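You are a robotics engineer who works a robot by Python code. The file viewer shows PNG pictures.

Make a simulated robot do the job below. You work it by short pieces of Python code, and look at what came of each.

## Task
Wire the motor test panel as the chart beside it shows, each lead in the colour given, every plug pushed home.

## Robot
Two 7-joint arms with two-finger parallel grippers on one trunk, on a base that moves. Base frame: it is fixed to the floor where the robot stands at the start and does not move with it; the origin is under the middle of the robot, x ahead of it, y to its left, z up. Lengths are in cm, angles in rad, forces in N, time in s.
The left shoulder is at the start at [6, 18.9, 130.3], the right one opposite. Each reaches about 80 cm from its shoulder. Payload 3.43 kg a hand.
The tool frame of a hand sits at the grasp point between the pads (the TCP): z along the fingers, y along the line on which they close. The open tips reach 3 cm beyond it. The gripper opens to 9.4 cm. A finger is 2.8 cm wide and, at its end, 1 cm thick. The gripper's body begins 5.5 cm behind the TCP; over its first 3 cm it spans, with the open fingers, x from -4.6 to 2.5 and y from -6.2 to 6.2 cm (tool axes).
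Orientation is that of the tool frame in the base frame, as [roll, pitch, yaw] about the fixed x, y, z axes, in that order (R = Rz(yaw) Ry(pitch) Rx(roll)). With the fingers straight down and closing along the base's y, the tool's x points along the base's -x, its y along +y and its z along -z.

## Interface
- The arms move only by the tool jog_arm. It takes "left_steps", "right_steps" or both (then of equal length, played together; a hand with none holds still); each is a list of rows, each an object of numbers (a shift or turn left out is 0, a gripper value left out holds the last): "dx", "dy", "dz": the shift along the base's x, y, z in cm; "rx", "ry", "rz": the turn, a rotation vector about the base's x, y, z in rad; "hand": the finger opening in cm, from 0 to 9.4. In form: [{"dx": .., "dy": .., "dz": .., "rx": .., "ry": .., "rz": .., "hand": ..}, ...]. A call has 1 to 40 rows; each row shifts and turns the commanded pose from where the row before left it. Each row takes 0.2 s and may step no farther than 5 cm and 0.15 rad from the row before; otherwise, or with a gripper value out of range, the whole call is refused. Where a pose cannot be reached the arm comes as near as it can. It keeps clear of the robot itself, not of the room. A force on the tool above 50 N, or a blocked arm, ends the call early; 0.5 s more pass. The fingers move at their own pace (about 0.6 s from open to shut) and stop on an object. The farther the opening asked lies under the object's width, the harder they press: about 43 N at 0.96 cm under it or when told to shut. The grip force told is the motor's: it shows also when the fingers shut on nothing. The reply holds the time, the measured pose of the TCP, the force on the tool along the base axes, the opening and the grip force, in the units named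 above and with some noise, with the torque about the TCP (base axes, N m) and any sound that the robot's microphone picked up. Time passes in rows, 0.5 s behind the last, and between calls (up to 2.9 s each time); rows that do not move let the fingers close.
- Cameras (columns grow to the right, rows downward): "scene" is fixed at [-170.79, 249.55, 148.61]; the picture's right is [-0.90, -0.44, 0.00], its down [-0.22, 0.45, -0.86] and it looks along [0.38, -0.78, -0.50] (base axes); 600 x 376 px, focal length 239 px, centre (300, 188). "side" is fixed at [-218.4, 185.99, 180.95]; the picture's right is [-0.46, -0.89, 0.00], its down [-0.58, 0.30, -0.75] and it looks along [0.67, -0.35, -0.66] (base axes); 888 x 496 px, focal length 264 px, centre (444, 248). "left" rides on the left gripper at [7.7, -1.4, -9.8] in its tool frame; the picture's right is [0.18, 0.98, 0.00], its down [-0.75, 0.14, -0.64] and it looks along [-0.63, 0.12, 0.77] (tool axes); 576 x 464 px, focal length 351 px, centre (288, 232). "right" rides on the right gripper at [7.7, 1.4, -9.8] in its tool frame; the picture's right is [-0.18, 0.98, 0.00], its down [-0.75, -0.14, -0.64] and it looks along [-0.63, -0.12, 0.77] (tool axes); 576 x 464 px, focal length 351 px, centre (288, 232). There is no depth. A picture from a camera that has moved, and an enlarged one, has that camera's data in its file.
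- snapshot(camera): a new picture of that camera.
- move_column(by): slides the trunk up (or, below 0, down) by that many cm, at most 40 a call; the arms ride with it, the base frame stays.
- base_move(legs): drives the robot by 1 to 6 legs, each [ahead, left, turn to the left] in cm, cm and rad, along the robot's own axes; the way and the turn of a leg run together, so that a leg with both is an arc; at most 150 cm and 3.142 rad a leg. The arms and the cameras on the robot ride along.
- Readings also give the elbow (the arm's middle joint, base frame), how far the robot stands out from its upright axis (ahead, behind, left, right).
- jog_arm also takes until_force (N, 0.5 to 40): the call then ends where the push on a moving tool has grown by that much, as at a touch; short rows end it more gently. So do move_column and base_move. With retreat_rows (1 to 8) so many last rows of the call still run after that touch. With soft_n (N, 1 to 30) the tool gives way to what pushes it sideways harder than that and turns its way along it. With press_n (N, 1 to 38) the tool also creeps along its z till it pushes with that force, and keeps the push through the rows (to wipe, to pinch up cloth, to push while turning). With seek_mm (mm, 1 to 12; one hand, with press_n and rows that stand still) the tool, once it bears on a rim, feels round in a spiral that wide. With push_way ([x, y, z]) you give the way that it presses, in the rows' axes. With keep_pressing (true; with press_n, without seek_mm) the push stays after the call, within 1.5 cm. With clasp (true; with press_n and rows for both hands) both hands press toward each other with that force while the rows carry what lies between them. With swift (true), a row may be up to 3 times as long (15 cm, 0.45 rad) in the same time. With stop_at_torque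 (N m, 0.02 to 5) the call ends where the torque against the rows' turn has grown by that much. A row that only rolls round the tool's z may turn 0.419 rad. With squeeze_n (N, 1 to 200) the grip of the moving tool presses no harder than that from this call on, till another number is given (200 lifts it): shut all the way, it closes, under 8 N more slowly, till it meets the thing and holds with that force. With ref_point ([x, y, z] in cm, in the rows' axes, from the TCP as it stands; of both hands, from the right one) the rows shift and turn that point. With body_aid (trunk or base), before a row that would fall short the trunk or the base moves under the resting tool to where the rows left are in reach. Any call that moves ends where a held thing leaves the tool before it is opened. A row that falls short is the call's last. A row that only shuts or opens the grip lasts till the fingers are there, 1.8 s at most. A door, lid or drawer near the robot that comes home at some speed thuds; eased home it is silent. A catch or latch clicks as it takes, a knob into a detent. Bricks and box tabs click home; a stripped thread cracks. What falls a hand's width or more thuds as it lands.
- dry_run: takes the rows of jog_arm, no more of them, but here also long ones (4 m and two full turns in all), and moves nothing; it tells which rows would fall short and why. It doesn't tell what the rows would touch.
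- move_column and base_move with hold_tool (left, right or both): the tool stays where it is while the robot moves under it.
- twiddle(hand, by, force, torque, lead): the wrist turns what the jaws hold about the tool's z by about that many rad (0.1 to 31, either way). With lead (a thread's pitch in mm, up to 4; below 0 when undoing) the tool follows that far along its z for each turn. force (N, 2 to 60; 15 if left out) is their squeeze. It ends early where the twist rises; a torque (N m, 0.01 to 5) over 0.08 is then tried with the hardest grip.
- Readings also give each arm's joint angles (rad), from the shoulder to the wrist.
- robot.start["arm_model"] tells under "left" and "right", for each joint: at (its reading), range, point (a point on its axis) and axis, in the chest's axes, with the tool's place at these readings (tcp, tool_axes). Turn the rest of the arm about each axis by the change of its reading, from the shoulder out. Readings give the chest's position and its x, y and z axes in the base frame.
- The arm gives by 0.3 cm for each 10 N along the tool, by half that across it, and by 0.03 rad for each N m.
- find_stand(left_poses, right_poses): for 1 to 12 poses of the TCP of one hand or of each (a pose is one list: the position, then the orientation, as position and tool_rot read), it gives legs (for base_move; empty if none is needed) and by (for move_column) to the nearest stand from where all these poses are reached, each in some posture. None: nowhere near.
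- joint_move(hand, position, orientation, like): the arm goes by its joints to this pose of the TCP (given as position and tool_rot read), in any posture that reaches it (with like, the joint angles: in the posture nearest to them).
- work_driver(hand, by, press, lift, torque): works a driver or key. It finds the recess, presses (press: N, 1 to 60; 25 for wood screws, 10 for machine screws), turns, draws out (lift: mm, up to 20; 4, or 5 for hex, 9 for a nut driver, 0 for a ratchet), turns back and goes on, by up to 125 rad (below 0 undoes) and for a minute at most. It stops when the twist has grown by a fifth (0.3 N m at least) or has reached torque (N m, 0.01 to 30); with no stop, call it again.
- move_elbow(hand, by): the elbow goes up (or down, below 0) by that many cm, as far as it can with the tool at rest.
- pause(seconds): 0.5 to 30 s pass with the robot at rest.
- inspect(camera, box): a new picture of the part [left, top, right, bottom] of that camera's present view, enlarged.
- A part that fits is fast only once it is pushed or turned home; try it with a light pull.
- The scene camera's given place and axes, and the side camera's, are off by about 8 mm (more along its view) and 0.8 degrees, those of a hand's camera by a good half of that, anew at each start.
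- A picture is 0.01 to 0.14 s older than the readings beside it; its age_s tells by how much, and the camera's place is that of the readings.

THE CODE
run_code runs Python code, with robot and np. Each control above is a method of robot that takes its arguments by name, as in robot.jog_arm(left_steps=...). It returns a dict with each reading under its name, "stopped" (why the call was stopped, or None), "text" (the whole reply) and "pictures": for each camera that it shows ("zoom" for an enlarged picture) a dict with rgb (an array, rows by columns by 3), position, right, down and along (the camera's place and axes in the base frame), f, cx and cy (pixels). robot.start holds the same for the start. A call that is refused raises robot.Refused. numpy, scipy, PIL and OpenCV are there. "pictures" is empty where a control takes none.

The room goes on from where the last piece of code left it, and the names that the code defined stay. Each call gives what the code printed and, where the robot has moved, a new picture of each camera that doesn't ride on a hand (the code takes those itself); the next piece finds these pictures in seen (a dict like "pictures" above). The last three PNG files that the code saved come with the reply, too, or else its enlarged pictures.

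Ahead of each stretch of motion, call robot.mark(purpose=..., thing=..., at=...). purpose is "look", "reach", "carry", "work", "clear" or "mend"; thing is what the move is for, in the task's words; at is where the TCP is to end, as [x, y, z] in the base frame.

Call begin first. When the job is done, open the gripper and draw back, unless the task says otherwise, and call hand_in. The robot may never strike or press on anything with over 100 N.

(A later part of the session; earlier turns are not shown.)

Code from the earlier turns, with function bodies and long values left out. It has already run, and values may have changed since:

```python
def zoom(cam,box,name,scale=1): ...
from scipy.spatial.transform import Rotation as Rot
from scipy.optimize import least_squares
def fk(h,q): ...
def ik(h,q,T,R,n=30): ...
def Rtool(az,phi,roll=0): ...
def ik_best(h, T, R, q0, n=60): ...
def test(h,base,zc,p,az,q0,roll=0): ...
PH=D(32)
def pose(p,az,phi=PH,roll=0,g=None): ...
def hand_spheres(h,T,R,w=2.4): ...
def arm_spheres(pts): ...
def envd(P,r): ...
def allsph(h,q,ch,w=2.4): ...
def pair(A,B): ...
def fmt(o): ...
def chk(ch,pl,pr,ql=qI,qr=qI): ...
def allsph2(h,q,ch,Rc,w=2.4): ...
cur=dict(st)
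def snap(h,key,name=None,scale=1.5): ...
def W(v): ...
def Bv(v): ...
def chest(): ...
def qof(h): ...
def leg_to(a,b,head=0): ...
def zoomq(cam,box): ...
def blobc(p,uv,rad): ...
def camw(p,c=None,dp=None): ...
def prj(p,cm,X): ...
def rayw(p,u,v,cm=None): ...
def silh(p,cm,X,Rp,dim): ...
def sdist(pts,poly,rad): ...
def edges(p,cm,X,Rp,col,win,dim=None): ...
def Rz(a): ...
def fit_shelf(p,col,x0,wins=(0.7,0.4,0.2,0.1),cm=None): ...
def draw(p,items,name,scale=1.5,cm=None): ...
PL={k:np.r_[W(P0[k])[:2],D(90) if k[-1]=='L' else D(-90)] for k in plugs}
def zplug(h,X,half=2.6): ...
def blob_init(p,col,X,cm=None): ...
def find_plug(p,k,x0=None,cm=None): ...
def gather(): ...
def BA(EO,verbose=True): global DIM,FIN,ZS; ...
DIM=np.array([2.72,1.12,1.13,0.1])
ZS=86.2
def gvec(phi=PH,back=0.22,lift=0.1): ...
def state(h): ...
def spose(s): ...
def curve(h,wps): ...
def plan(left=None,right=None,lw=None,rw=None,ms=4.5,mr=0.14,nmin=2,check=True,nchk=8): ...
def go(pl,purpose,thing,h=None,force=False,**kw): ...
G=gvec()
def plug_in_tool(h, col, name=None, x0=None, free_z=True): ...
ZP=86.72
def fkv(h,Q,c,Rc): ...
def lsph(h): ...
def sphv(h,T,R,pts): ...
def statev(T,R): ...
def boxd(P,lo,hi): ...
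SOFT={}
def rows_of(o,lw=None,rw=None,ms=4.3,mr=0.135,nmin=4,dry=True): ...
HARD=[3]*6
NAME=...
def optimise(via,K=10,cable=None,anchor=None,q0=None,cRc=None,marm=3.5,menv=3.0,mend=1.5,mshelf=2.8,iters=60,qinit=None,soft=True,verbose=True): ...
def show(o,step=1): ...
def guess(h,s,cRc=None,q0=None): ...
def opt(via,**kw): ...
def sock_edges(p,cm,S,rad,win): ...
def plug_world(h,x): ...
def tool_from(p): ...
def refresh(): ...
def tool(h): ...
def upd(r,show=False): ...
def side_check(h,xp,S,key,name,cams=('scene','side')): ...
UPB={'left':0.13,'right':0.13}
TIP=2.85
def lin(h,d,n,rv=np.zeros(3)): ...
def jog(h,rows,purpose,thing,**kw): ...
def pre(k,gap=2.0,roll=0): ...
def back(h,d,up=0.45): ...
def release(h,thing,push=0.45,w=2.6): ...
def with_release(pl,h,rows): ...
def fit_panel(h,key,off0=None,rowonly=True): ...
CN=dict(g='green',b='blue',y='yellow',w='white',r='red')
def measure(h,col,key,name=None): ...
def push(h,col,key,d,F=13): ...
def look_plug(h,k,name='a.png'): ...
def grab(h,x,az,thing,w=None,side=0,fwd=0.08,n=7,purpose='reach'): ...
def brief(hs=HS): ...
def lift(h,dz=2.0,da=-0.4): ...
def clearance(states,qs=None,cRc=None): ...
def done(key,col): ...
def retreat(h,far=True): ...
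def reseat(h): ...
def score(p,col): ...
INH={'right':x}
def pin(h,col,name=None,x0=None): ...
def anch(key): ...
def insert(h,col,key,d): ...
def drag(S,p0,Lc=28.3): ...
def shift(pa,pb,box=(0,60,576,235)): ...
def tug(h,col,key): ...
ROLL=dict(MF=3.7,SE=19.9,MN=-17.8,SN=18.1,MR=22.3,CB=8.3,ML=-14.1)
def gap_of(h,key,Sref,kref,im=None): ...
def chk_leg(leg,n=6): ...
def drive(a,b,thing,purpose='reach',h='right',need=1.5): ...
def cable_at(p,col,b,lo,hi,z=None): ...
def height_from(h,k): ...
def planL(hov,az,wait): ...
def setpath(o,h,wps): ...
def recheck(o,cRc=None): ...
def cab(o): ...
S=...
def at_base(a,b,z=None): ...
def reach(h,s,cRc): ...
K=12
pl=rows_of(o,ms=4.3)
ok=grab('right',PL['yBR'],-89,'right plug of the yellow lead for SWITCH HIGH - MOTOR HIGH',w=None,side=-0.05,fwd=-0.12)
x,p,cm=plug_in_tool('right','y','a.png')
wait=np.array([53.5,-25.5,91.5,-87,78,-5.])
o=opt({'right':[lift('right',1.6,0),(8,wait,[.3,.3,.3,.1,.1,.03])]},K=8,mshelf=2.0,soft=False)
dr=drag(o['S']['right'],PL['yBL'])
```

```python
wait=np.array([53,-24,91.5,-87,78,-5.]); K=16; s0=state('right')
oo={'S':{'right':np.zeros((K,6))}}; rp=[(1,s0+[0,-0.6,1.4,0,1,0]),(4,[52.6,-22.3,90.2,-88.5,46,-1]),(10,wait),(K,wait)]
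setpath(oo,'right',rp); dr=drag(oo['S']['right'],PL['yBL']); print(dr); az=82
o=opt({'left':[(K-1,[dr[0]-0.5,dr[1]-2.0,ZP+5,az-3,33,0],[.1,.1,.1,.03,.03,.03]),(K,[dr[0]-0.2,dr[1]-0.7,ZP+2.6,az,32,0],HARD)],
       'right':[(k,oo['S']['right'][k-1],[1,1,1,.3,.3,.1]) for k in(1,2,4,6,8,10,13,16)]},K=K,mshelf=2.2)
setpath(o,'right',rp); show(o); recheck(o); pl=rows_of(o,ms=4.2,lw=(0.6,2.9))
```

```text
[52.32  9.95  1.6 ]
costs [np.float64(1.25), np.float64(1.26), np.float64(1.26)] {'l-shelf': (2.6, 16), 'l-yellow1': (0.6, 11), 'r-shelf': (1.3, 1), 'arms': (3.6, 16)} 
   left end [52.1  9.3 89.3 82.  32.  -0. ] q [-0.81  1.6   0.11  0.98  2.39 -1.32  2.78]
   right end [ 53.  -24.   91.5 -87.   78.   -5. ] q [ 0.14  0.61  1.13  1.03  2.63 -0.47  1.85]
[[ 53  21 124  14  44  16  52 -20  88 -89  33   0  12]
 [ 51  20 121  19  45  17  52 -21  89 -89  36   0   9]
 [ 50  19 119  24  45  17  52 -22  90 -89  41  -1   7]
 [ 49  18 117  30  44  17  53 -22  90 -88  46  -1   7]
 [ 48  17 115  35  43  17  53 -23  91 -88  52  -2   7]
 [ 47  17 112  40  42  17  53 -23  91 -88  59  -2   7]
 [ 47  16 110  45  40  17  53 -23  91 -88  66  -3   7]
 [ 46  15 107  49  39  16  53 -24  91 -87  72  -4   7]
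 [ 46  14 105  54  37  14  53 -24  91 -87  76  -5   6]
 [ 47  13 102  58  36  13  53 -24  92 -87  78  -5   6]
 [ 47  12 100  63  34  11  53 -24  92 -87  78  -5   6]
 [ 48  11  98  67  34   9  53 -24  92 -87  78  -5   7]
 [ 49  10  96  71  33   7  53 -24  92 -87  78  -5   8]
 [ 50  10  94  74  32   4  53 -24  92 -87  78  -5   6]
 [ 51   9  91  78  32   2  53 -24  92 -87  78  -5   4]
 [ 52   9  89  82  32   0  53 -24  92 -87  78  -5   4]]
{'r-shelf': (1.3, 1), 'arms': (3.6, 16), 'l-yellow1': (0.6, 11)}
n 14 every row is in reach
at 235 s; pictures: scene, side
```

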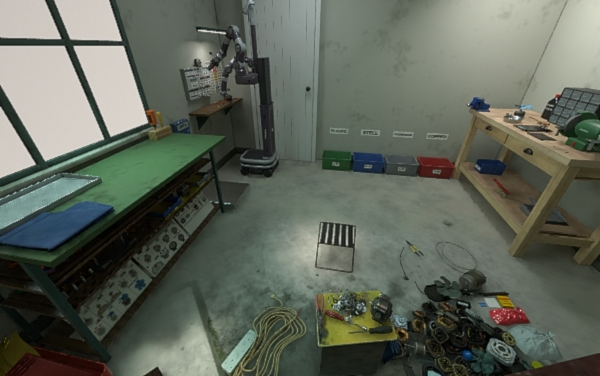

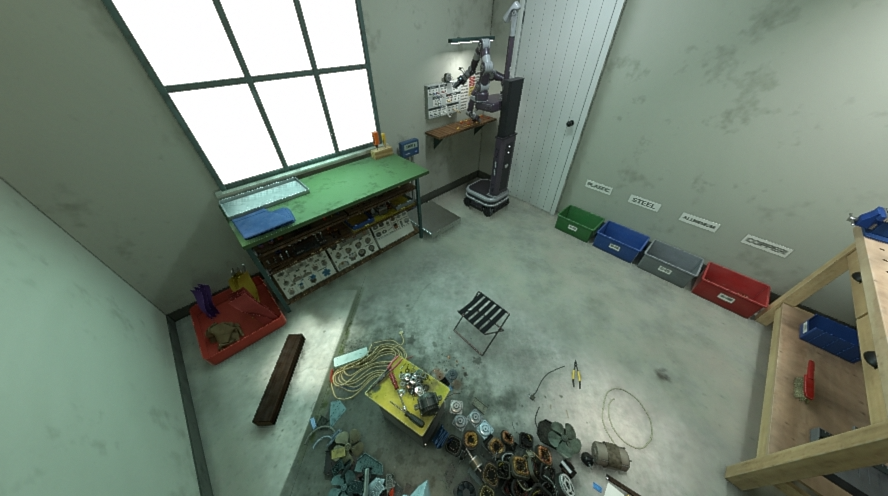

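```python
r=go(pl,'reach','left plug of the yellow lead for SWITCH HIGH - MOTOR HIGH','left')
PL['yBL']=dr
snap('left','t','b.png',1.5)
zoom('side',[410,70,500,140],'c.png')
x=look_plug('left','yBL')
```

```text
left [51.8  9.2 89.5 81.8 31.8 -0. ] w 2.86 F [ 0.1 -0.7 -0.1] q [-0.82  1.47  0.34  0.86  2.38 -1.33  2.77]
right [ 53.  -24.   91.5 -87.2  78.5  -4.8] w 1.07 F [0.7 0.3 0.7] q [ 0.14  0.81  0.65  1.46  2.46 -0.34  2.04]
c.png 7.09 times; it has an f, cx and cy of its own (496, 888, 3) 1871.5 366.1 1261.3
yBL [52.09  9.43] 92.3 52 0.011
at 239 s; pictures: scene, side, b.png, c.png, a.png
```

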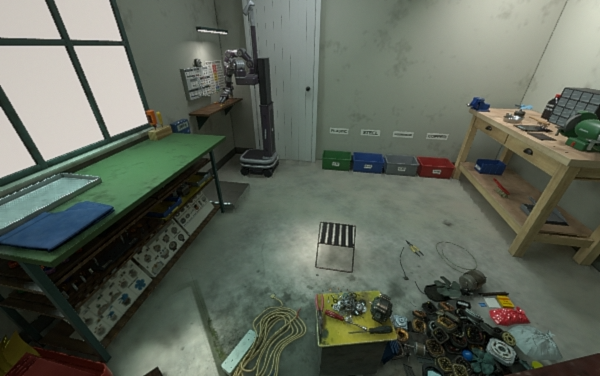

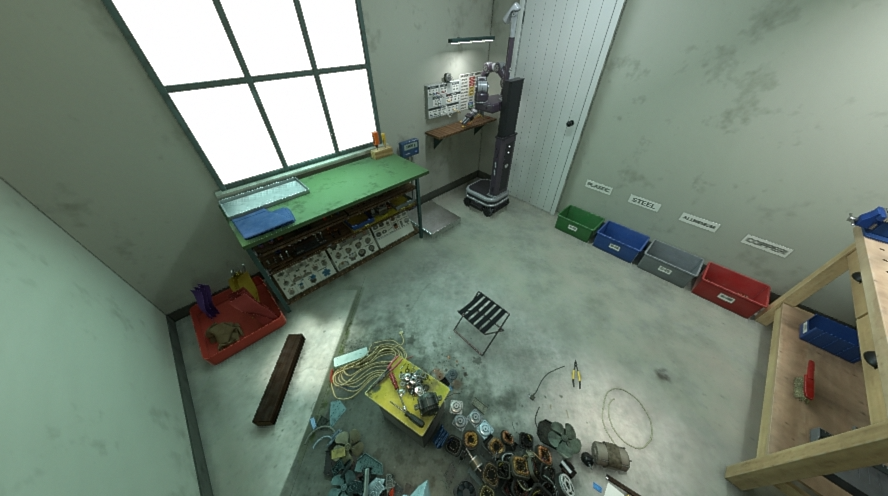

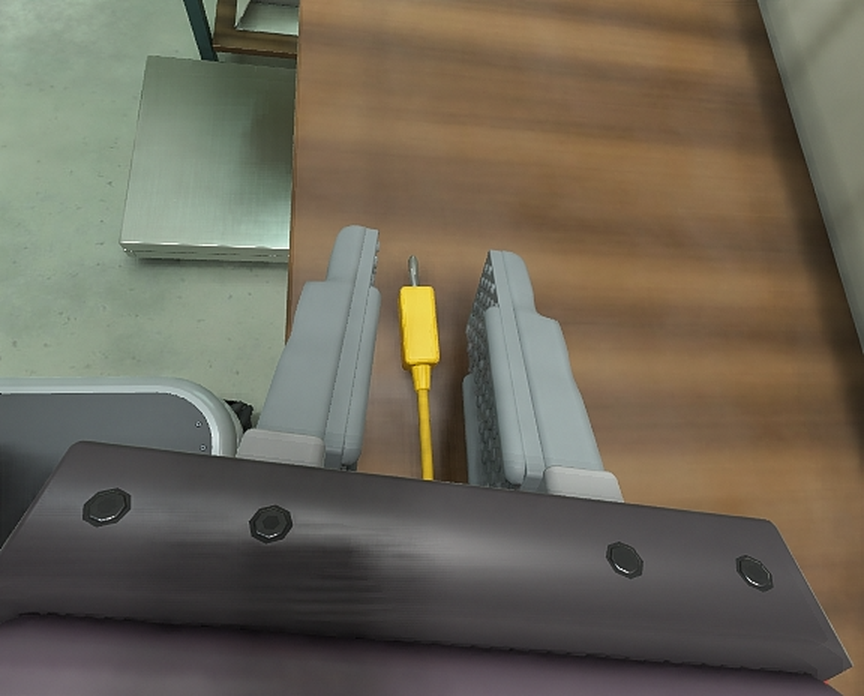

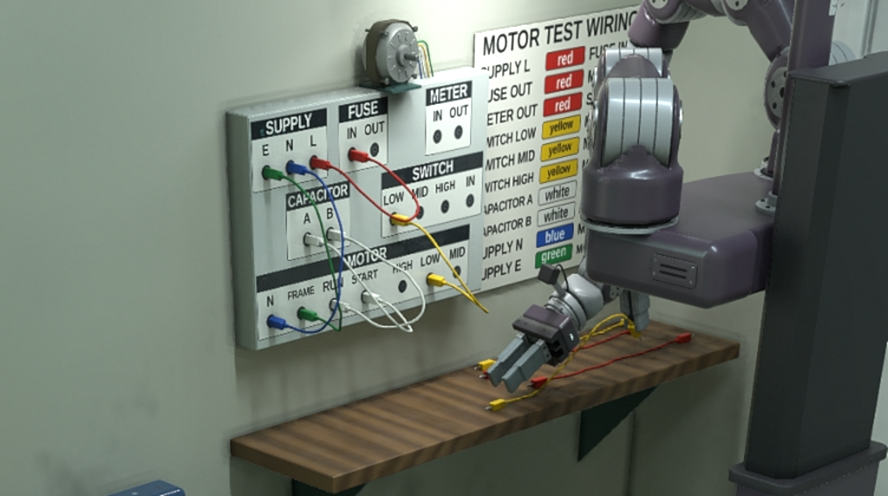

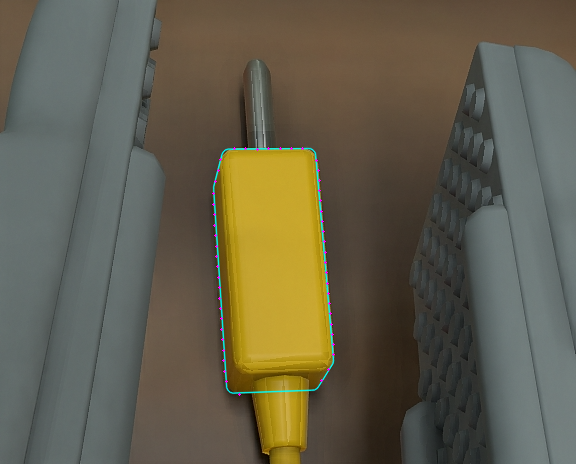

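```python
def free_fit(h,k,col):
    x=PL[k]; p=zplug(h,np.r_[x[:2],ZP],3.5); cm=camw(p); X0=np.r_[x[:2],ZS+DIM[2]/2]
    def un(y): return X0+y[:3],Rz(x[2])@Rot.from_rotvec(y[3:]).as_matrix()
    y=np.zeros(6)
    for w in(0.2,0.12):
        pts,ppc=edges(p,cm,*un(y),col,w)
        f=lambda y:np.r_[sdist(pts,*silh(p,cm,*un(y),DIM))/ppc/0.01,y/np.array([1,1,1,.3,.3,.3])]
        s=least_squares(f,y,loss='soft_l1'); y=s.x
    sd=np.sqrt(np.diag(np.linalg.inv(s.jac.T@s.jac))); print(k,'shift',y[:3],'rot',np.degrees(y[3:]),'sd',sd[:3],np.degrees(sd[3:]),'res',np.median(np.abs(f(y)[:-6]))*0.01)
free_fit('left','yBL','y')
zoom('side',[455,104,485,124],'c.png')
```

```text
yBL shift [-0.01 -0.03  0.08] rot [ 1.07  2.3  -0.33] sd [0.01 0.03 0.07] [0.45 1.61 0.28] res 0.0017472242696190833
c.png 16.00 times; it has an f, cx and cy of its own (496, 888, 3) 4225.9 28.0 2392.0
at 239 s; pictures: c.png
```

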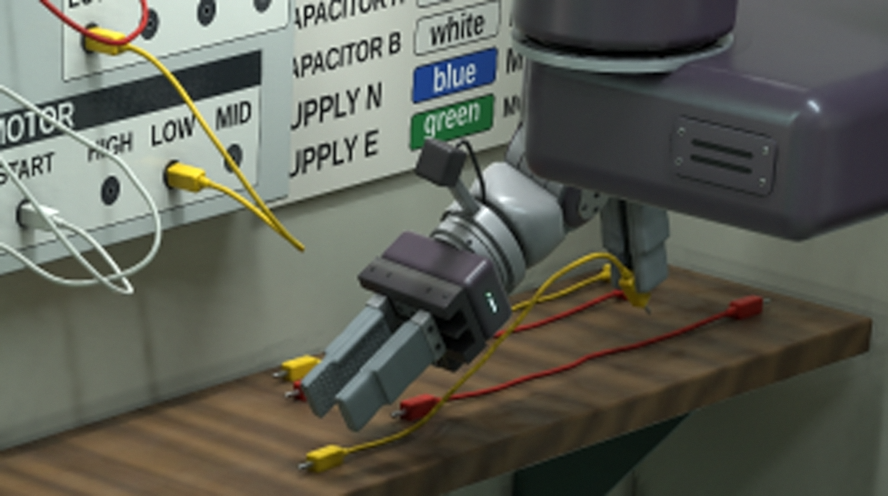

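```python
ok=grab('left',PL['yBL'],84,'left plug of the yellow lead for SWITCH HIGH - MOTOR HIGH',w=None,side=0,fwd=0.05); print(ok)
x,p,cm=plug_in_tool('left','y','a.png'); print(x[:3],np.degrees(x[3:])); INH['left']=x.copy()
for ro in(0,5,10,15,25): print(ro,reach('left',pre('MH',-1.4,ro),chest()),reach('left',[56,21,105,-8,32,ro],chest()))
```

```text
every row is in reach
  >> stopped in row 7 (left hand): the force on the tool changed by as much as was asked; the commanded pose now lies on the row's line, as far along as the tool got
left [52.2  9.3 86.6 84.2 32.   0.1] w 2.86 F [ 0.2 -0.9  0.3] q [-0.79  1.63  0.26  0.72  2.41 -1.38  2.74]
right [ 53.  -24.   91.5 -87.2  78.5  -4.8] w 1.07 F [-0.2  0.4  0.9] q [ 0.14  0.81  0.65  1.46  2.46 -0.34  2.03]
touch z 86.65 -> [52.22  9.31 86.59 84.14 32.07  0.12] w 1.07 grip 42.7
True
[ 0.05 -0.04 -0.02] [-0.69  0.26 -0.94]
0 (array([-0.22,  0.09,  1.66,  1.07,  0.32, -0.7 ,  3.  ]), np.float64(2.6777405993726147)) (array([ 0.1 ,  1.05,  0.06,  2.57, -0.22, -1.53,  3.  ]), np.float64(3.1537259100484656))
5 (array([-0.24,  0.38,  1.2 ,  1.46,  0.31, -0.91,  3.  ]), np.float64(0.0019177943325314813)) (array([-0.  ,  0.87,  0.34,  2.41, -0.07, -1.49,  3.  ]), np.float64(0.055788502833233417))
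10 (array([-0.28,  0.41,  1.16,  1.47,  0.41, -0.93,  2.89]), np.float64(0.0011553470228957106)) (array([-0.07,  0.37,  1.03,  1.98,  0.02, -1.27,  2.95]), np.float64(0.00093542994423486))
15 (array([-0.32,  0.42,  1.16,  1.45,  0.5 , -0.94,  2.78]), np.float64(0.000999398752791309)) (array([-0.12,  0.36,  1.07,  1.96,  0.13, -1.27,  2.87]), np.float64(0.0008467908560459733))
25 (array([-0.39,  0.47,  1.14,  1.41,  0.68, -0.98,  2.56]), np.float64(0.0007203607009688112)) (array([-0.24,  0.36,  1.11,  1.9 ,  0.32, -1.29,  2.72]), np.float64(0.0007280265400175049))
at 243 s; pictures: scene, side, a.png
```

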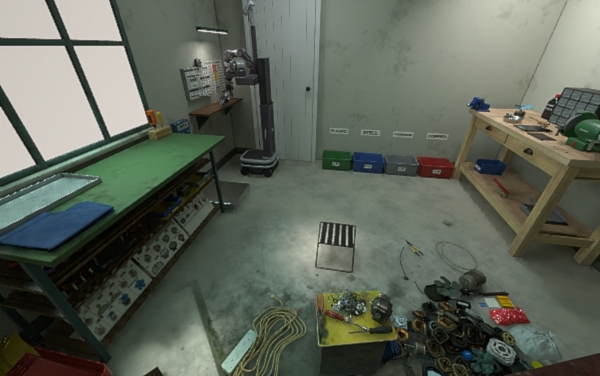

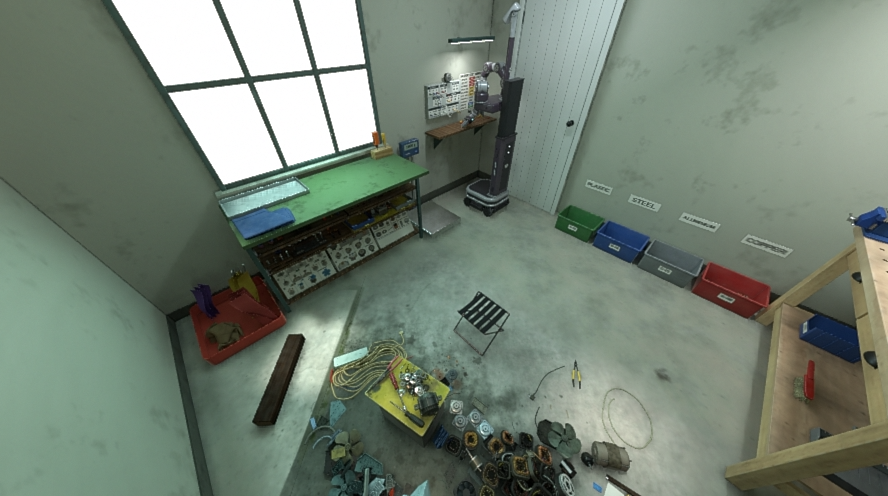

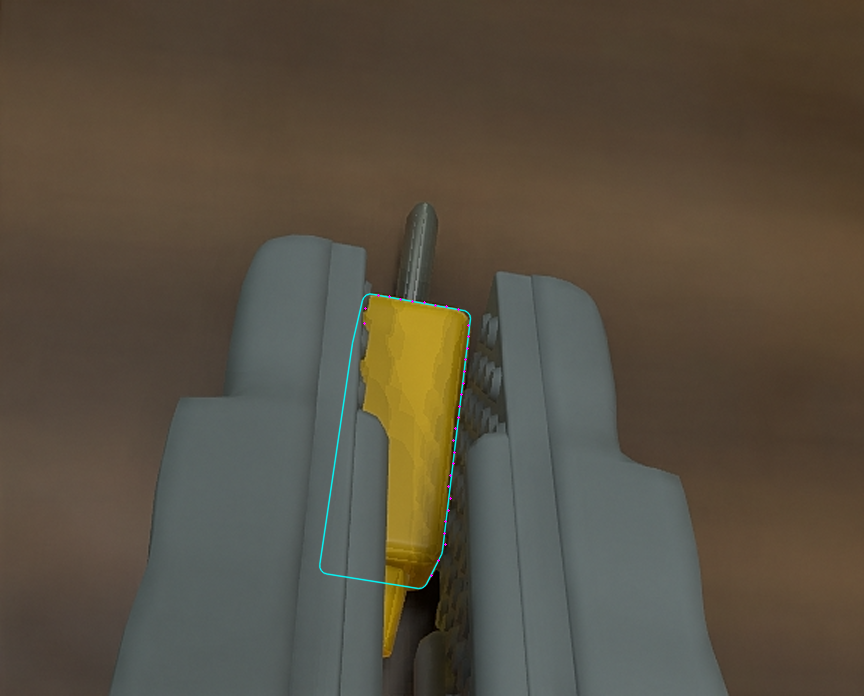

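```python
K=18
sv=SOFT['yellow1']; SOFT['yellow1']=([50,10.5,100.5],[66,15.5,107])
o=opt({'left':[lift('left',2.0,-0.8),(7,[45.5,16,101,42,30,12],[.3,.1,.05,.01,.01,.01]),(12,[52,23.5,106,6,32,12],[.1,.5,.4,.05,.04,.03]),(15,[58.3,23.3,105.6,0,32,10],[.4,.6,.5,.1,.06,.05]),(17,[60.2,18.6,103.2,0,32,10],[.4,.4,.4,.2,.1,.05]),(K,pre('MH',1.5,10),[3,3,3,3,3,.1])],
       'right':[(K,[52,-2,113,-35,50,0],[.1,.1,.1,.02,.02,.01])]},K=K,cable=28.0,mshelf=2.4)
SOFT['yellow1']=sv
show(o); pl=rows_of(o,ms=3.6); cab(o)
```

```text
costs [np.float64(2.06), np.float64(2.08), np.float64(2.06)] {'l-panel': (1.6, 18), 'l-shelf': (1.9, 1), 'l-white1': (2.6, 15), 'l-yellow1': (-3.4, 18), 'l-white2': (-0.2, 15), 'l-red1': (2.6, 15), 'arms': (3.5, 1)} cable 28.0..21.7
   left end [ 61.6  17.2 102.6  -0.   32.   10.7] q [-0.33  0.12  1.55  1.28  0.5  -0.86  2.82]
   right end [ 52.1  -2.7 112.2 -54.6  62.5  -8.5] q [-0.63  0.33  0.55  1.65  2.5  -0.88  2.03]
[[ 51  10  89  81  32   1  53 -23  93 -86  76  -8  27   3]
 [ 50  10  91  76  31   3  53 -22  94 -84  75 -10  27   4]
 [ 49  11  92  71  30   5  53 -21  95 -83  74 -11  27   5]
 [ 48  12  94  65  29   8  53 -19  96 -81  73 -11  27   7]
 [ 47  14  96  59  29  11  53 -18  98 -79  72 -11  27   7]
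 [ 46  15  98  53  29  14  53 -17  99 -77  72 -11  27   6]
 [ 46  16 100  47  29  17  53 -15 100 -75  71 -11  28   6]
 [ 46  18 101  41  30  19  53 -14 101 -74  70 -11  28   6]
 [ 48  20 103  34  30  21  53 -13 102 -72  69 -11  28   7]
 [ 49  21 104  28  31  23  53 -11 103 -70  69 -11  28   8]
 [ 51  22 105  22  32  25  53 -10 104 -68  68 -11  28   9]
 [ 53  23 106  17  32  25  52  -9 105 -66  67 -10  28  10]
 [ 55  23 106  12  32  25  52  -8 107 -64  66 -10  27  10]
 [ 56  23 106   8  32  24  52  -7 108 -62  66 -10  26  10]
 [ 58  23 106   5  32  22  52  -6 109 -60  65 -10  26   9]
 [ 59  21 104   2  32  19  52  -5 110 -58  64  -9  24   8]
 [ 60  19 103   0  32  15  52  -4 111 -57  63  -9  23   6]
 [ 62  17 103   0  32  11  52  -3 112 -55  62  -8  22   4]]
n 16 every row is in reach
1 [50.  4. 89.] [ 53. -19.  97.]
2 [49.  4. 90.] [ 53. -18.  98.]
3 [47.  6. 92.] [ 53. -16.  99.]
4 [45.  7. 94.] [ 53. -15. 100.]
5 [44.  9. 96.] [ 53. -13. 101.]
6 [42. 10. 98.] [ 53. -12. 102.]
7 [42. 12. 99.] [ 52. -11. 104.]
8 [ 42.  14. 101.] [ 52.  -9. 105.]
9 [ 43.  16. 103.] [ 52.  -8. 106.]
10 [ 44.  18. 104.] [ 52.  -6. 107.]
11 [ 45.  20. 105.] [ 51.  -5. 108.]
12 [ 47.  21. 106.] [ 51.  -4. 109.]
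13 [ 49.  22. 106.] [ 51.  -3. 110.]
14 [ 50.  22. 106.] [ 51.  -2. 111.]
15 [ 52.  22. 106.] [ 50.  -1. 112.]
16 [ 53.  21. 104.] [ 50.  -0. 113.]
17 [ 54.  19. 103.] [ 50.   1. 114.]
18 [ 56.  17. 103.] [ 49.   2. 115.]
at 243 s; pictures: scene, side
```

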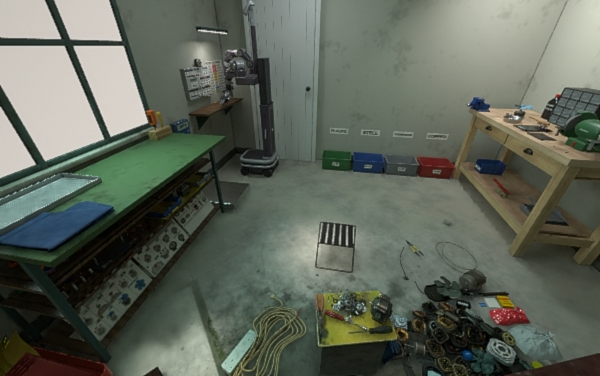

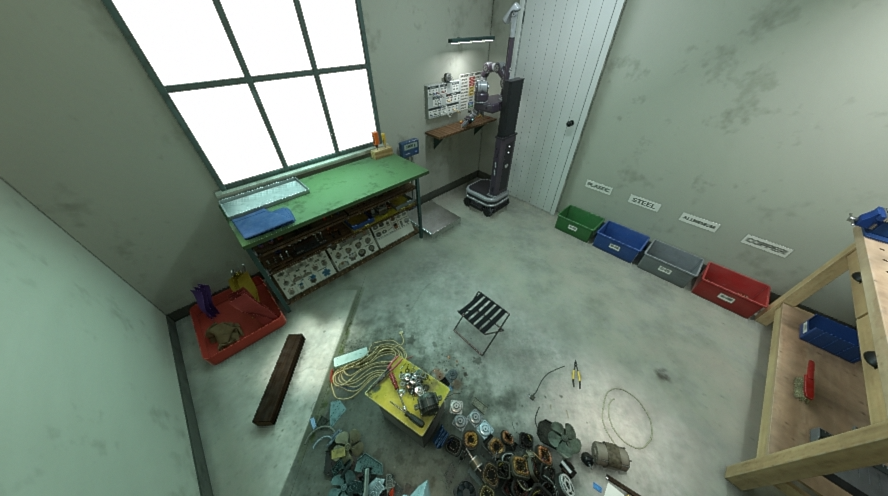

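```python
sv=dict(SOFT); SOFT['yellow1']=([50,10.5,100.5],[66,15.5,107]); SOFT['white2']=([49.5,25,99],[66,37,103]); SOFT['white1']=([50,31,100.5],[66,32.5,112.5])
lp=[(1,lift('left',2.0,-0.8)[1]+[0,0.3,0,-2,0,0.5]),(4,[48,12.5,94,64,30,6]),(7,[45.5,17.5,101,37,30,11]),(10,[48.5,22.5,105.2,11,32,11]),(12,[52.8,24,106.1,1,32,10]),(15,[58.4,23.4,105.8,-1,32,10]),(17,[60.5,18.8,103.3,0,32,10]),(18,pre('MH',1.5,10))]
oo={'S':{'left':np.zeros((K,6))}}; setpath(oo,'left',lp)
o=opt({'left':[(k,oo['S']['left'][k-1],[1,1,1,.4,.3,.3]) for k in range(1,K+1)],
       'right':[(K,[52,-2,113,-35,50,0],[.1,.1,.1,.02,.02,.01])]},K=K,cable=27.6,mshelf=2.4)
setpath(o,'left',lp); recheck(o); SOFT.update(sv)
show(o); pl=rows_of(o,ms=3.6)
```

```text
costs [np.float64(5.9), np.float64(5.91), np.float64(5.9)] {'l-panel': (1.6, 18), 'l-shelf': (1.9, 1), 'l-yellow1': (-3.2, 18), 'l-white2': (2.2, 10), 'l-red1': (0.0, 14), 'l-chest': (2.3, 9), 'arms': (3.5, 1)} cable 27.6..21.5
   left end [ 61.6  17.2 102.7   0.   32.9  10.2] q [-0.32  0.11  1.55  1.28  0.5  -0.83  2.82]
   right end [ 52.   -2.4 112.3 -54.   61.6  -6.8] q [-0.64  0.36  0.47  1.73  2.45 -0.84  2.1 ]
{'l-shelf': (1.9, 1), 'arms': (1.1, 18), 'l-yellow1': (-3.3, 18), 'l-red1': (-0.3, 14), 'l-panel': (1.6, 18)}
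[[ 51  10  89  82  32   1  53 -23  93 -86  77  -8  27   3]
 [ 50  10  90  78  32   2  53 -22  94 -84  76 -10  26   3]
 [ 49  11  92  71  31   4  53 -20  96 -82  75 -11  26   5]
 [ 48  12  94  64  30   6  53 -19  97 -81  74 -11  26   7]
 [ 47  14  96  56  30   8  53 -17  98 -79  73 -11  26   8]
 [ 46  16  99  46  30  10  53 -15  99 -77  72 -11  27   8]
 [ 46  18 101  37  30  11  52 -13 100 -75  71 -11  27   9]
 [ 46  19 103  28  31  11  52 -12 101 -73  70 -11  27   9]
 [ 47  21 104  19  31  11  52 -10 102 -71  69 -10  28  12]
 [ 48  22 105  11  32  11  52  -9 103 -69  68 -10  28  13]
 [ 50  24 106   5  32  10  52  -7 104 -67  67  -9  28  14]
 [ 53  24 106   1  32  10  52  -7 106 -65  66  -9  27  13]
 [ 55  24 106   0  32  10  52  -6 107 -63  66  -9  27  13]
 [ 57  24 106  -1  32  10  52  -5 108 -62  65  -8  26  12]
 [ 58  23 106  -1  32  10  52  -4 109 -60  64  -8  25  11]
 [ 60  21 105   0  32  10  52  -4 110 -58  63  -7  24   9]
 [ 60  19 103   0  32  10  52  -3 111 -56  62  -7  22   6]
 [ 62  17 103   0  32  10  52  -2 112 -54  62  -7  22   4]]
n 18 left hand would fall short: row 8, 9, 10, 11 (row 8: the arm would meet the robot's body; short by 0.7 cm and 0.035 rad; another posture of the arm reaches the last pose; with body_aid the robot looks for a place from which the rows are in reach)
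at 243 s; pictures: scene, side
```

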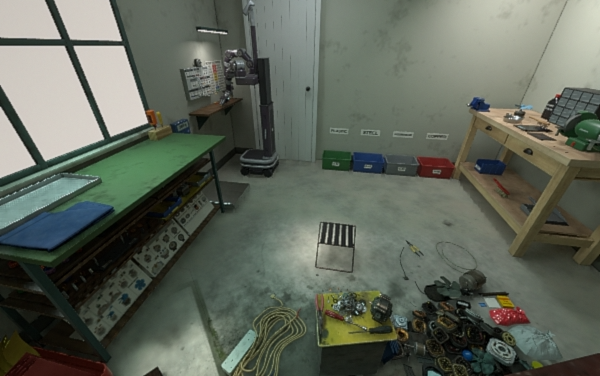

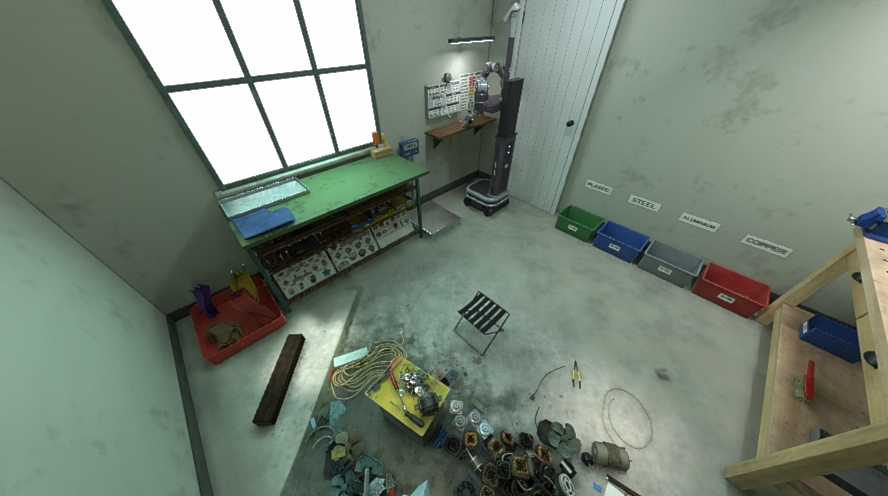

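```python
sv=dict(SOFT); SOFT['yellow1']=([50,10.5,100.5],[66,15.5,107]); SOFT['white2']=([49.5,25,99],[66,37,103]); SOFT['white1']=([50,31,100.5],[66,32.5,112.5]); SOFT['red1']=([49,28.5,114],[66,35.7,122.5])
wl=[.5,1,.6,.3,.1,.25]
o=opt({'left':[lift('left',2.0,-0.8),(7,[46,17,100.5,45,31,12],[.2,.1,.05,.01,.01,.02]),(12,[53,24,106.1,4,35,11],[.2,1,.5,.2,.03,.15]),(14,[56.8,24,106,0,33,10],wl),(15,[58.4,23.3,105.7,0,32,10],wl),(17,[60.5,18.8,103.3,0,32,10],wl),(K,pre('MH',1.5,10),[3,3,3,3,3,.3])],
       'right':[(K,[52,-4,113,-45,55,0],[.1,.2,.1,.02,.02,.01])]},K=K,cable=27.8,mshelf=2.4)
recheck(o); SOFT.update(sv)
show(o); pl=rows_of(o,ms=3.6)
```

```text
costs [np.float64(1.94), np.float64(2.31), np.float64(1.94)] {'l-panel': (1.6, 18), 'l-shelf': (1.9, 1), 'l-yellow1': (-3.3, 18), 'l-white2': (1.8, 11), 'l-red1': (1.2, 14), 'arms': (3.5, 1)} cable 27.8..22.6
   left end [ 61.6  17.2 102.6   0.   32.   10.5] q [-0.33  0.12  1.55  1.28  0.49 -0.86  2.83]
   right end [ 52.   -4.1 112.2 -61.4  63.   -9.3] q [-0.58  0.36  0.53  1.63  2.55 -0.92  2.05]
{'l-shelf': (1.9, 1), 'arms': (3.5, 1), 'l-yellow1': (-3.3, 18), 'l-white2': (1.8, 11), 'l-red1': (1.2, 13), 'l-panel': (1.6, 18)}
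[[ 51  10  89  80  33   1  53 -23  93 -86  76  -8  27   3]
 [ 50  10  90  74  33   3  53 -22  94 -85  75 -10  26   4]
 [ 49  12  92  68  34   6  53 -20  95 -84  74 -11  26   6]
 [ 48  13  94  61  35   8  53 -19  96 -82  73 -11  26   8]
 [ 47  14  96  53  37  11  53 -17  98 -81  72 -11  27   7]
 [ 47  16  98  46  39  13  53 -16  99 -80  71 -12  27   7]
 [ 47  17 100  38  41  14  53 -14 100 -78  70 -12  27   7]
 [ 47  19 101  30  42  15  53 -13 101 -77  70 -12  28   9]
 [ 49  20 103  23  43  14  53 -11 102 -75  69 -11  28  10]
 [ 50  22 104  16  43  14  52 -10 103 -74  68 -11  28  12]
 [ 52  23 105  10  43  13  52  -9 104 -72  67 -11  28  14]
 [ 53  24 106   5  41  13  52  -7 105 -71  66 -11  28  14]
 [ 55  24 106   2  39  12  52  -7 107 -69  66 -11  27  13]
 [ 57  24 106   1  38  12  52  -6 108 -68  65 -10  27  13]
 [ 58  23 106   0  36  12  52  -6 109 -66  65 -10  26  12]
 [ 59  21 105   0  35  12  52  -5 110 -64  64 -10  25  10]
 [ 61  19 103  -1  34  11  52  -5 111 -63  64 -10  23   8]
 [ 62  17 103   0  32  10  52  -4 112 -61  63  -9  23   6]]
n 17 every row is in reach
at 243 s; pictures: scene, side
```

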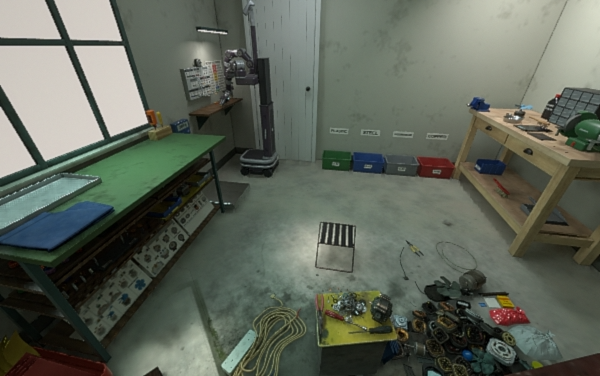

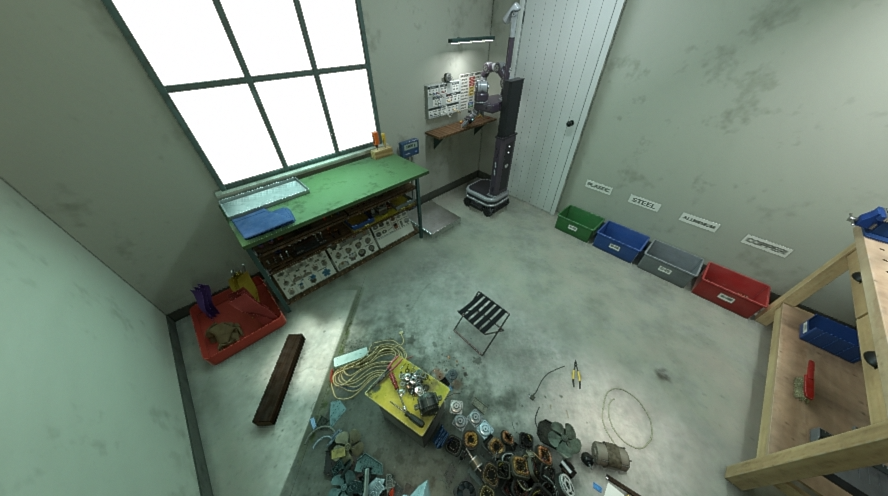

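```python
r=go(pl,'carry','yellow plug to MOTOR HIGH','left')
snap('left','t','b.png',1.5)
zoom('scene',[170,56,236,122],'c.png')
S,tip,xp,d=measure('left','y','MH','a.png')
```

```text
left [ 61.7  17.4 102.5   0.   32.4  10.3] w 1.08 F [-1.   0.3 -0.3] q [-0.33  0.43  1.09  1.63  0.43 -1.02  2.93]
right [ 52.1  -3.8 112.2 -61.5  62.9  -9.1] w 1.07 F [-0.2  0.8 -0.5] q [-0.58  0.39  0.47  1.68  2.54 -0.9   2.06]
c.png 5.70 times; it has an f, cx and cy of its own (376, 600, 3) 1362.6 852.6 752.0
panel off [-0.25  0.36  0.24] sd [0.01 0.   0.02] rot [-0.08 -0.    0.15] [('MH', 40, 0.004), ('MM', 29, 0.003)]
pin shift from body fit: lat -0.17 ax 0.08 contrast 1.62 5.55
in hand [ 0.19 -0.07 -0.04] [-2.72  0.15 -2.43] socket-tip [ 1.29 -0.15  0.09]
at 247 s; pictures: scene, side, b.png, c.png, a.png
```

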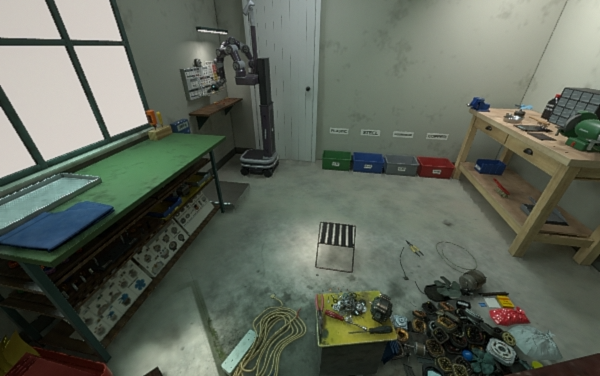

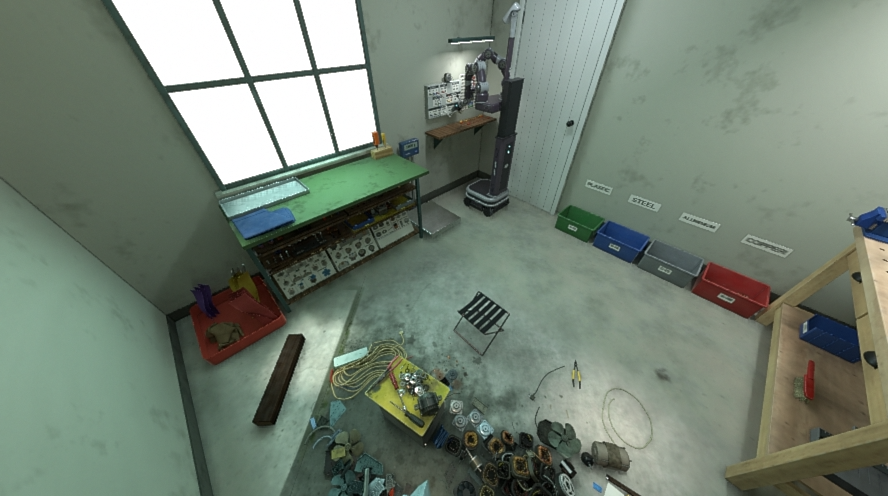

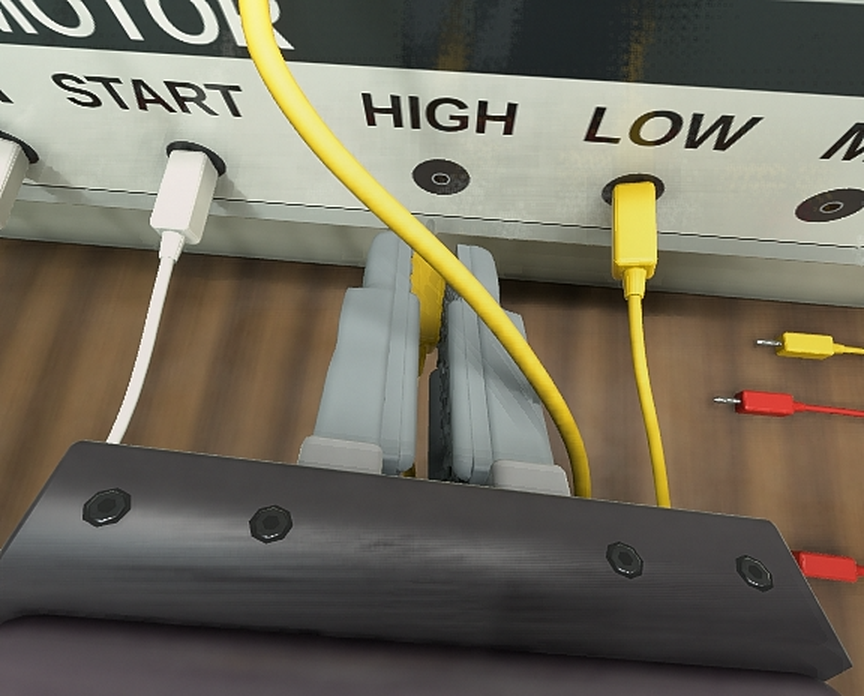

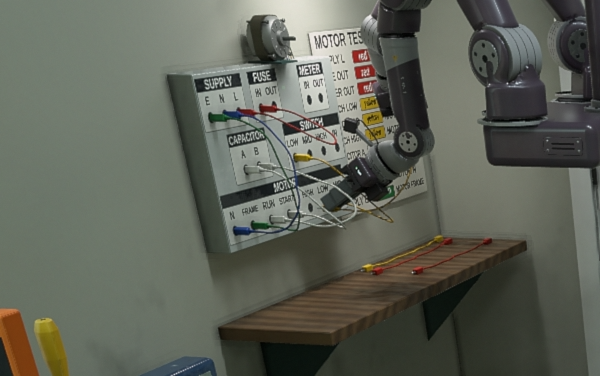

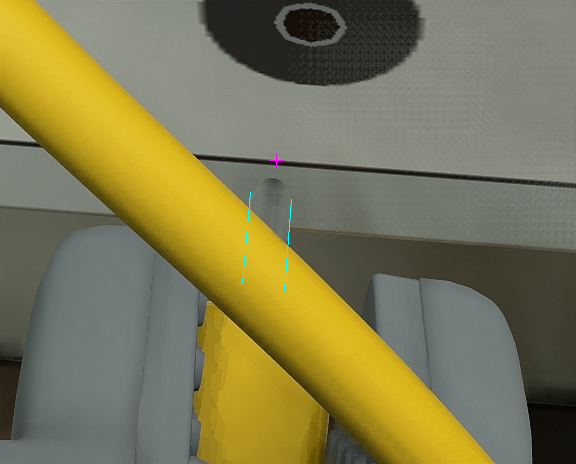

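```python
def tip_px(h,uv):
    p=zoomq(h,[240,115,340,196] if h=='left' else [230,112,330,193]); T,R=tool(h); cm=camw(p)
    o_,d_=rayw(p,*uv,cm); upv=R@Rtool(0,PH).T[:,2]; P0=T+R@G+upv*UPB[h]; return o_+d_*((P0-o_)@upv)/(d_@upv)
t1=tip_px('left',(273,178.5)); X,Rp=plug_world('left',np.r_[INH['left'][0],0,0,0,0,0]); print(S-t1,S-(X+Rp[:,0]*TIP),d)
```

```text
[ 1.47 -0.17  0.09] [ 1.41 -0.18  0.22] [ 1.29 -0.15  0.09]
at 247 s; pictures: 744_zoom.png
```

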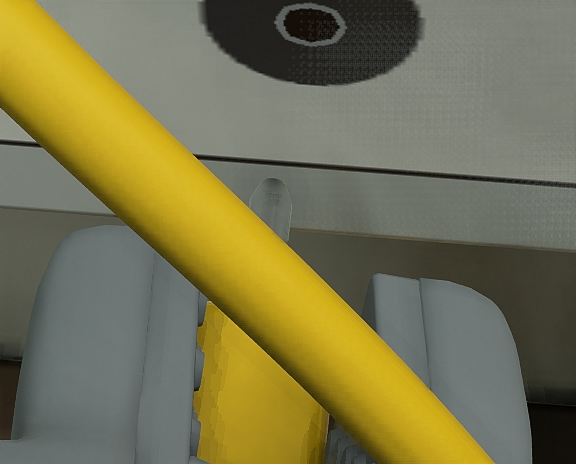

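```python
def tug(h,col,key):
    res_=max(0,-W(cur[h+'_ft_force'])[0])
    r=jog(h,lin(h,[-0.81,0,0],9),'work','light pull on the %s plug in %s'%(CN[col],NAME[key]),until_force=float(np.clip(res_+1.5,3.5,8)))
    held=bool(r['stopped']) or W(cur[h+'_ft_force'])[0]>1.5; print('held',held); return held
def insert(h,col,key,d,F=15):
    ok,tr=push(h,col,key,d,F)
    if not(ok and tr>1.15): print('NOT HOME'); return False
    if not tug(h,col,key): return False
    done(key,col); ROLL[key]=float(state(h)[5]); return True
d=S-t1
ok=insert('left','y','MH',d); print(ok)
snap('left','t','b.png',1.5); snap('right','t','a.png',1.5)
zoom('scene',[186,66,226,108],'c.png')
```

```text
>> heard: snap
  >> stopped in row 19 (left hand): the force on the tool changed by as much as was asked; the commanded pose now lies on the row's line, as far along as the tool got
left [ 64.73  17.11 102.62  -0.32  33.02  10.51] w 1.08 F [-3.  -1.8 -0.2] M [-0.03  0.08 -0.02]
went in 1.52 snap True
  >> stopped in row 6 (left hand): the force on the tool changed by as much as was asked; the commanded pose now lies on the row's line, as far along as the tool got
left [ 64.77  17.18 102.48  -0.13  32.46  10.12] w 1.08 F [-2.2 -0.5 -2.5] M [-0.04  0.15 -0.02]
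held True
True
c.png 8.95 times; it has an f, cx and cy of its own (376, 600, 3) 2141.3 1141.5 1092.2
at 253 s; pictures: scene, side, b.png, a.png, c.png
```

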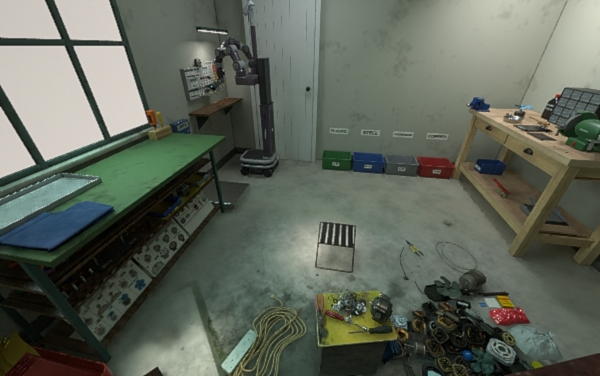

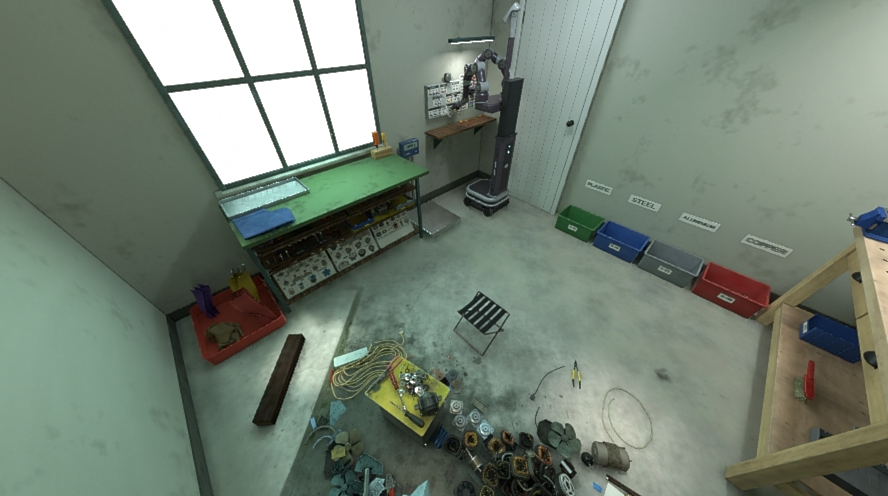

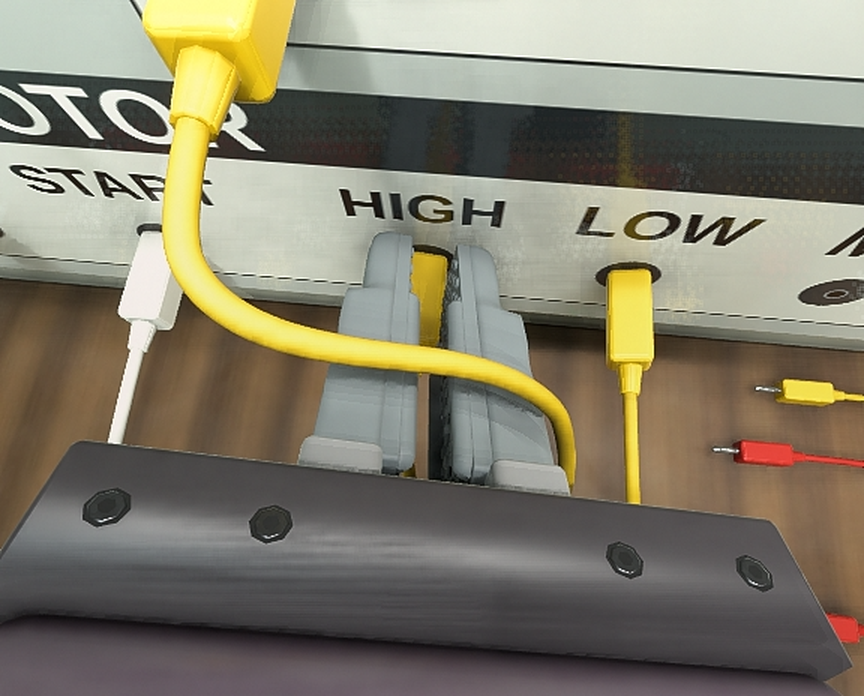

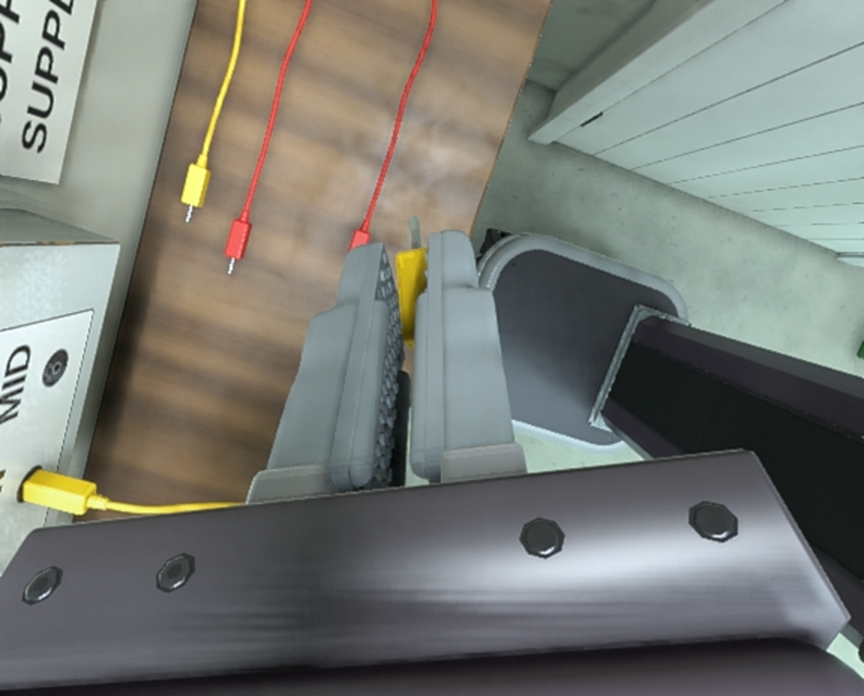

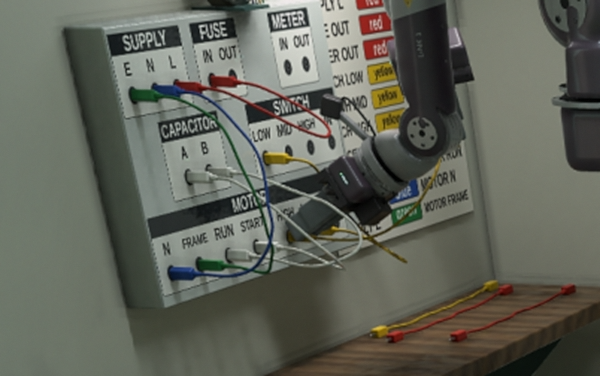

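```python
K=14; s0=state('left')
sv=dict(SOFT); SOFT['yellow1']=([50,10.5,99],[66,15.5,107]); SOFT['white2']=([49.5,25,99],[66,37,103]); SOFT['white1']=([50,31,100.5],[66,32.5,112.5]); SOFT['red1']=([49,28,114],[66,35.7,122.5])
o=opt({'left':[(1,s0+[-2.0,0.1,0.8,0,0,0],[.5,.8,.6,.2,.2,.2]),(2,s0+[-4.8,1.2,1.8,0,0,0],[.3,.6,.4,.15,.05,.1]),(4,[54.5,21.5,105.5,2,38,12],[.3,.5,.3,.1,.02,.05]),(7,[49,22.5,109,14,45,14],[.2,.2,.1,.02,.01,.02]),(K,[49,22,118,22,46,14],[.15,.1,.15,.01,.01,.01])],
       'right':[(3,state('right'),[.1,.1,.1,.03,.03,.02]),(K-1,pre('WH',4,-5)+[0,0,0.5,0,0,0],[.05,.2,.2,.05,.05,0]),(K,pre('WH',1.5,-5),[3,3,3,3,3,.03])]},K=K,cable=25,anchor=('right',anch('MH')),mshelf=2.4)
recheck(o); SOFT.update(sv); show(o); pl=rows_of(o,ms=3.2)
```

```text
costs [np.float64(1.9), np.float64(1.78), np.float64(1.77)] {'l-panel': (0.7, 1), 'l-pMH': (0.8, 1), 'l-yellow1': (-1.9, 1), 'l-chest': (2.5, 8), 'r-panel': (1.6, 14), 'arms': (3.5, 14)} cable 23.4..13.5
   left end [ 49.2  22.8 117.4  12.7  32.8  14.8] q [-0.55 -0.15  0.8   2.42  0.96 -0.98  2.77]
   right end [ 61.6   8.2 112.3   0.   32.    9.1] q [-0.71 -0.08  1.43  1.27  0.97 -0.64  2.82]
{'l-panel': (0.7, 1), 'l-pMH': (0.8, 1), 'l-yellow1': (-1.9, 1), 'arms': (2.8, 1), 'r-panel': (1.6, 14)}
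[[ 63  17 104   0  31  12  52  -4 112 -59  62  -7  23   3]
 [ 60  19 105   1  30  13  52  -4 112 -56  60  -5  23   5]
 [ 57  20 105   2  32  14  53  -3 112 -53  59  -3  23   5]
 [ 55  21 106   3  35  15  53  -2 112 -48  57  -1  22   5]
 [ 52  22 106   4  37  15  54  -1 112 -44  55   1  22   5]
 [ 51  22 108   5  39  15  55   0 112 -39  53   3  21   5]
 [ 49  23 109   7  41  15  55   1 113 -33  50   5  20   5]
 [ 49  23 110   8  41  15  56   2 113 -28  48   7  19   4]
 [ 49  23 111   9  41  15  57   4 113 -23  45   8  18   4]
 [ 49  23 112  10  40  15  58   5 113 -18  43   9  17   3]
 [ 49  23 114  10  39  15  59   6 113 -13  40   9  16   4]
 [ 49  23 115  11  37  15  60   7 113  -8  37  10  15   4]
 [ 49  23 116  12  35  15  61   8 113  -3  34   9  14   3]
 [ 49  23 117  13  33  15  62   8 112   0  32   9  13   3]]
n 13 every row is in reach
at 253 s; pictures: scene, side
```

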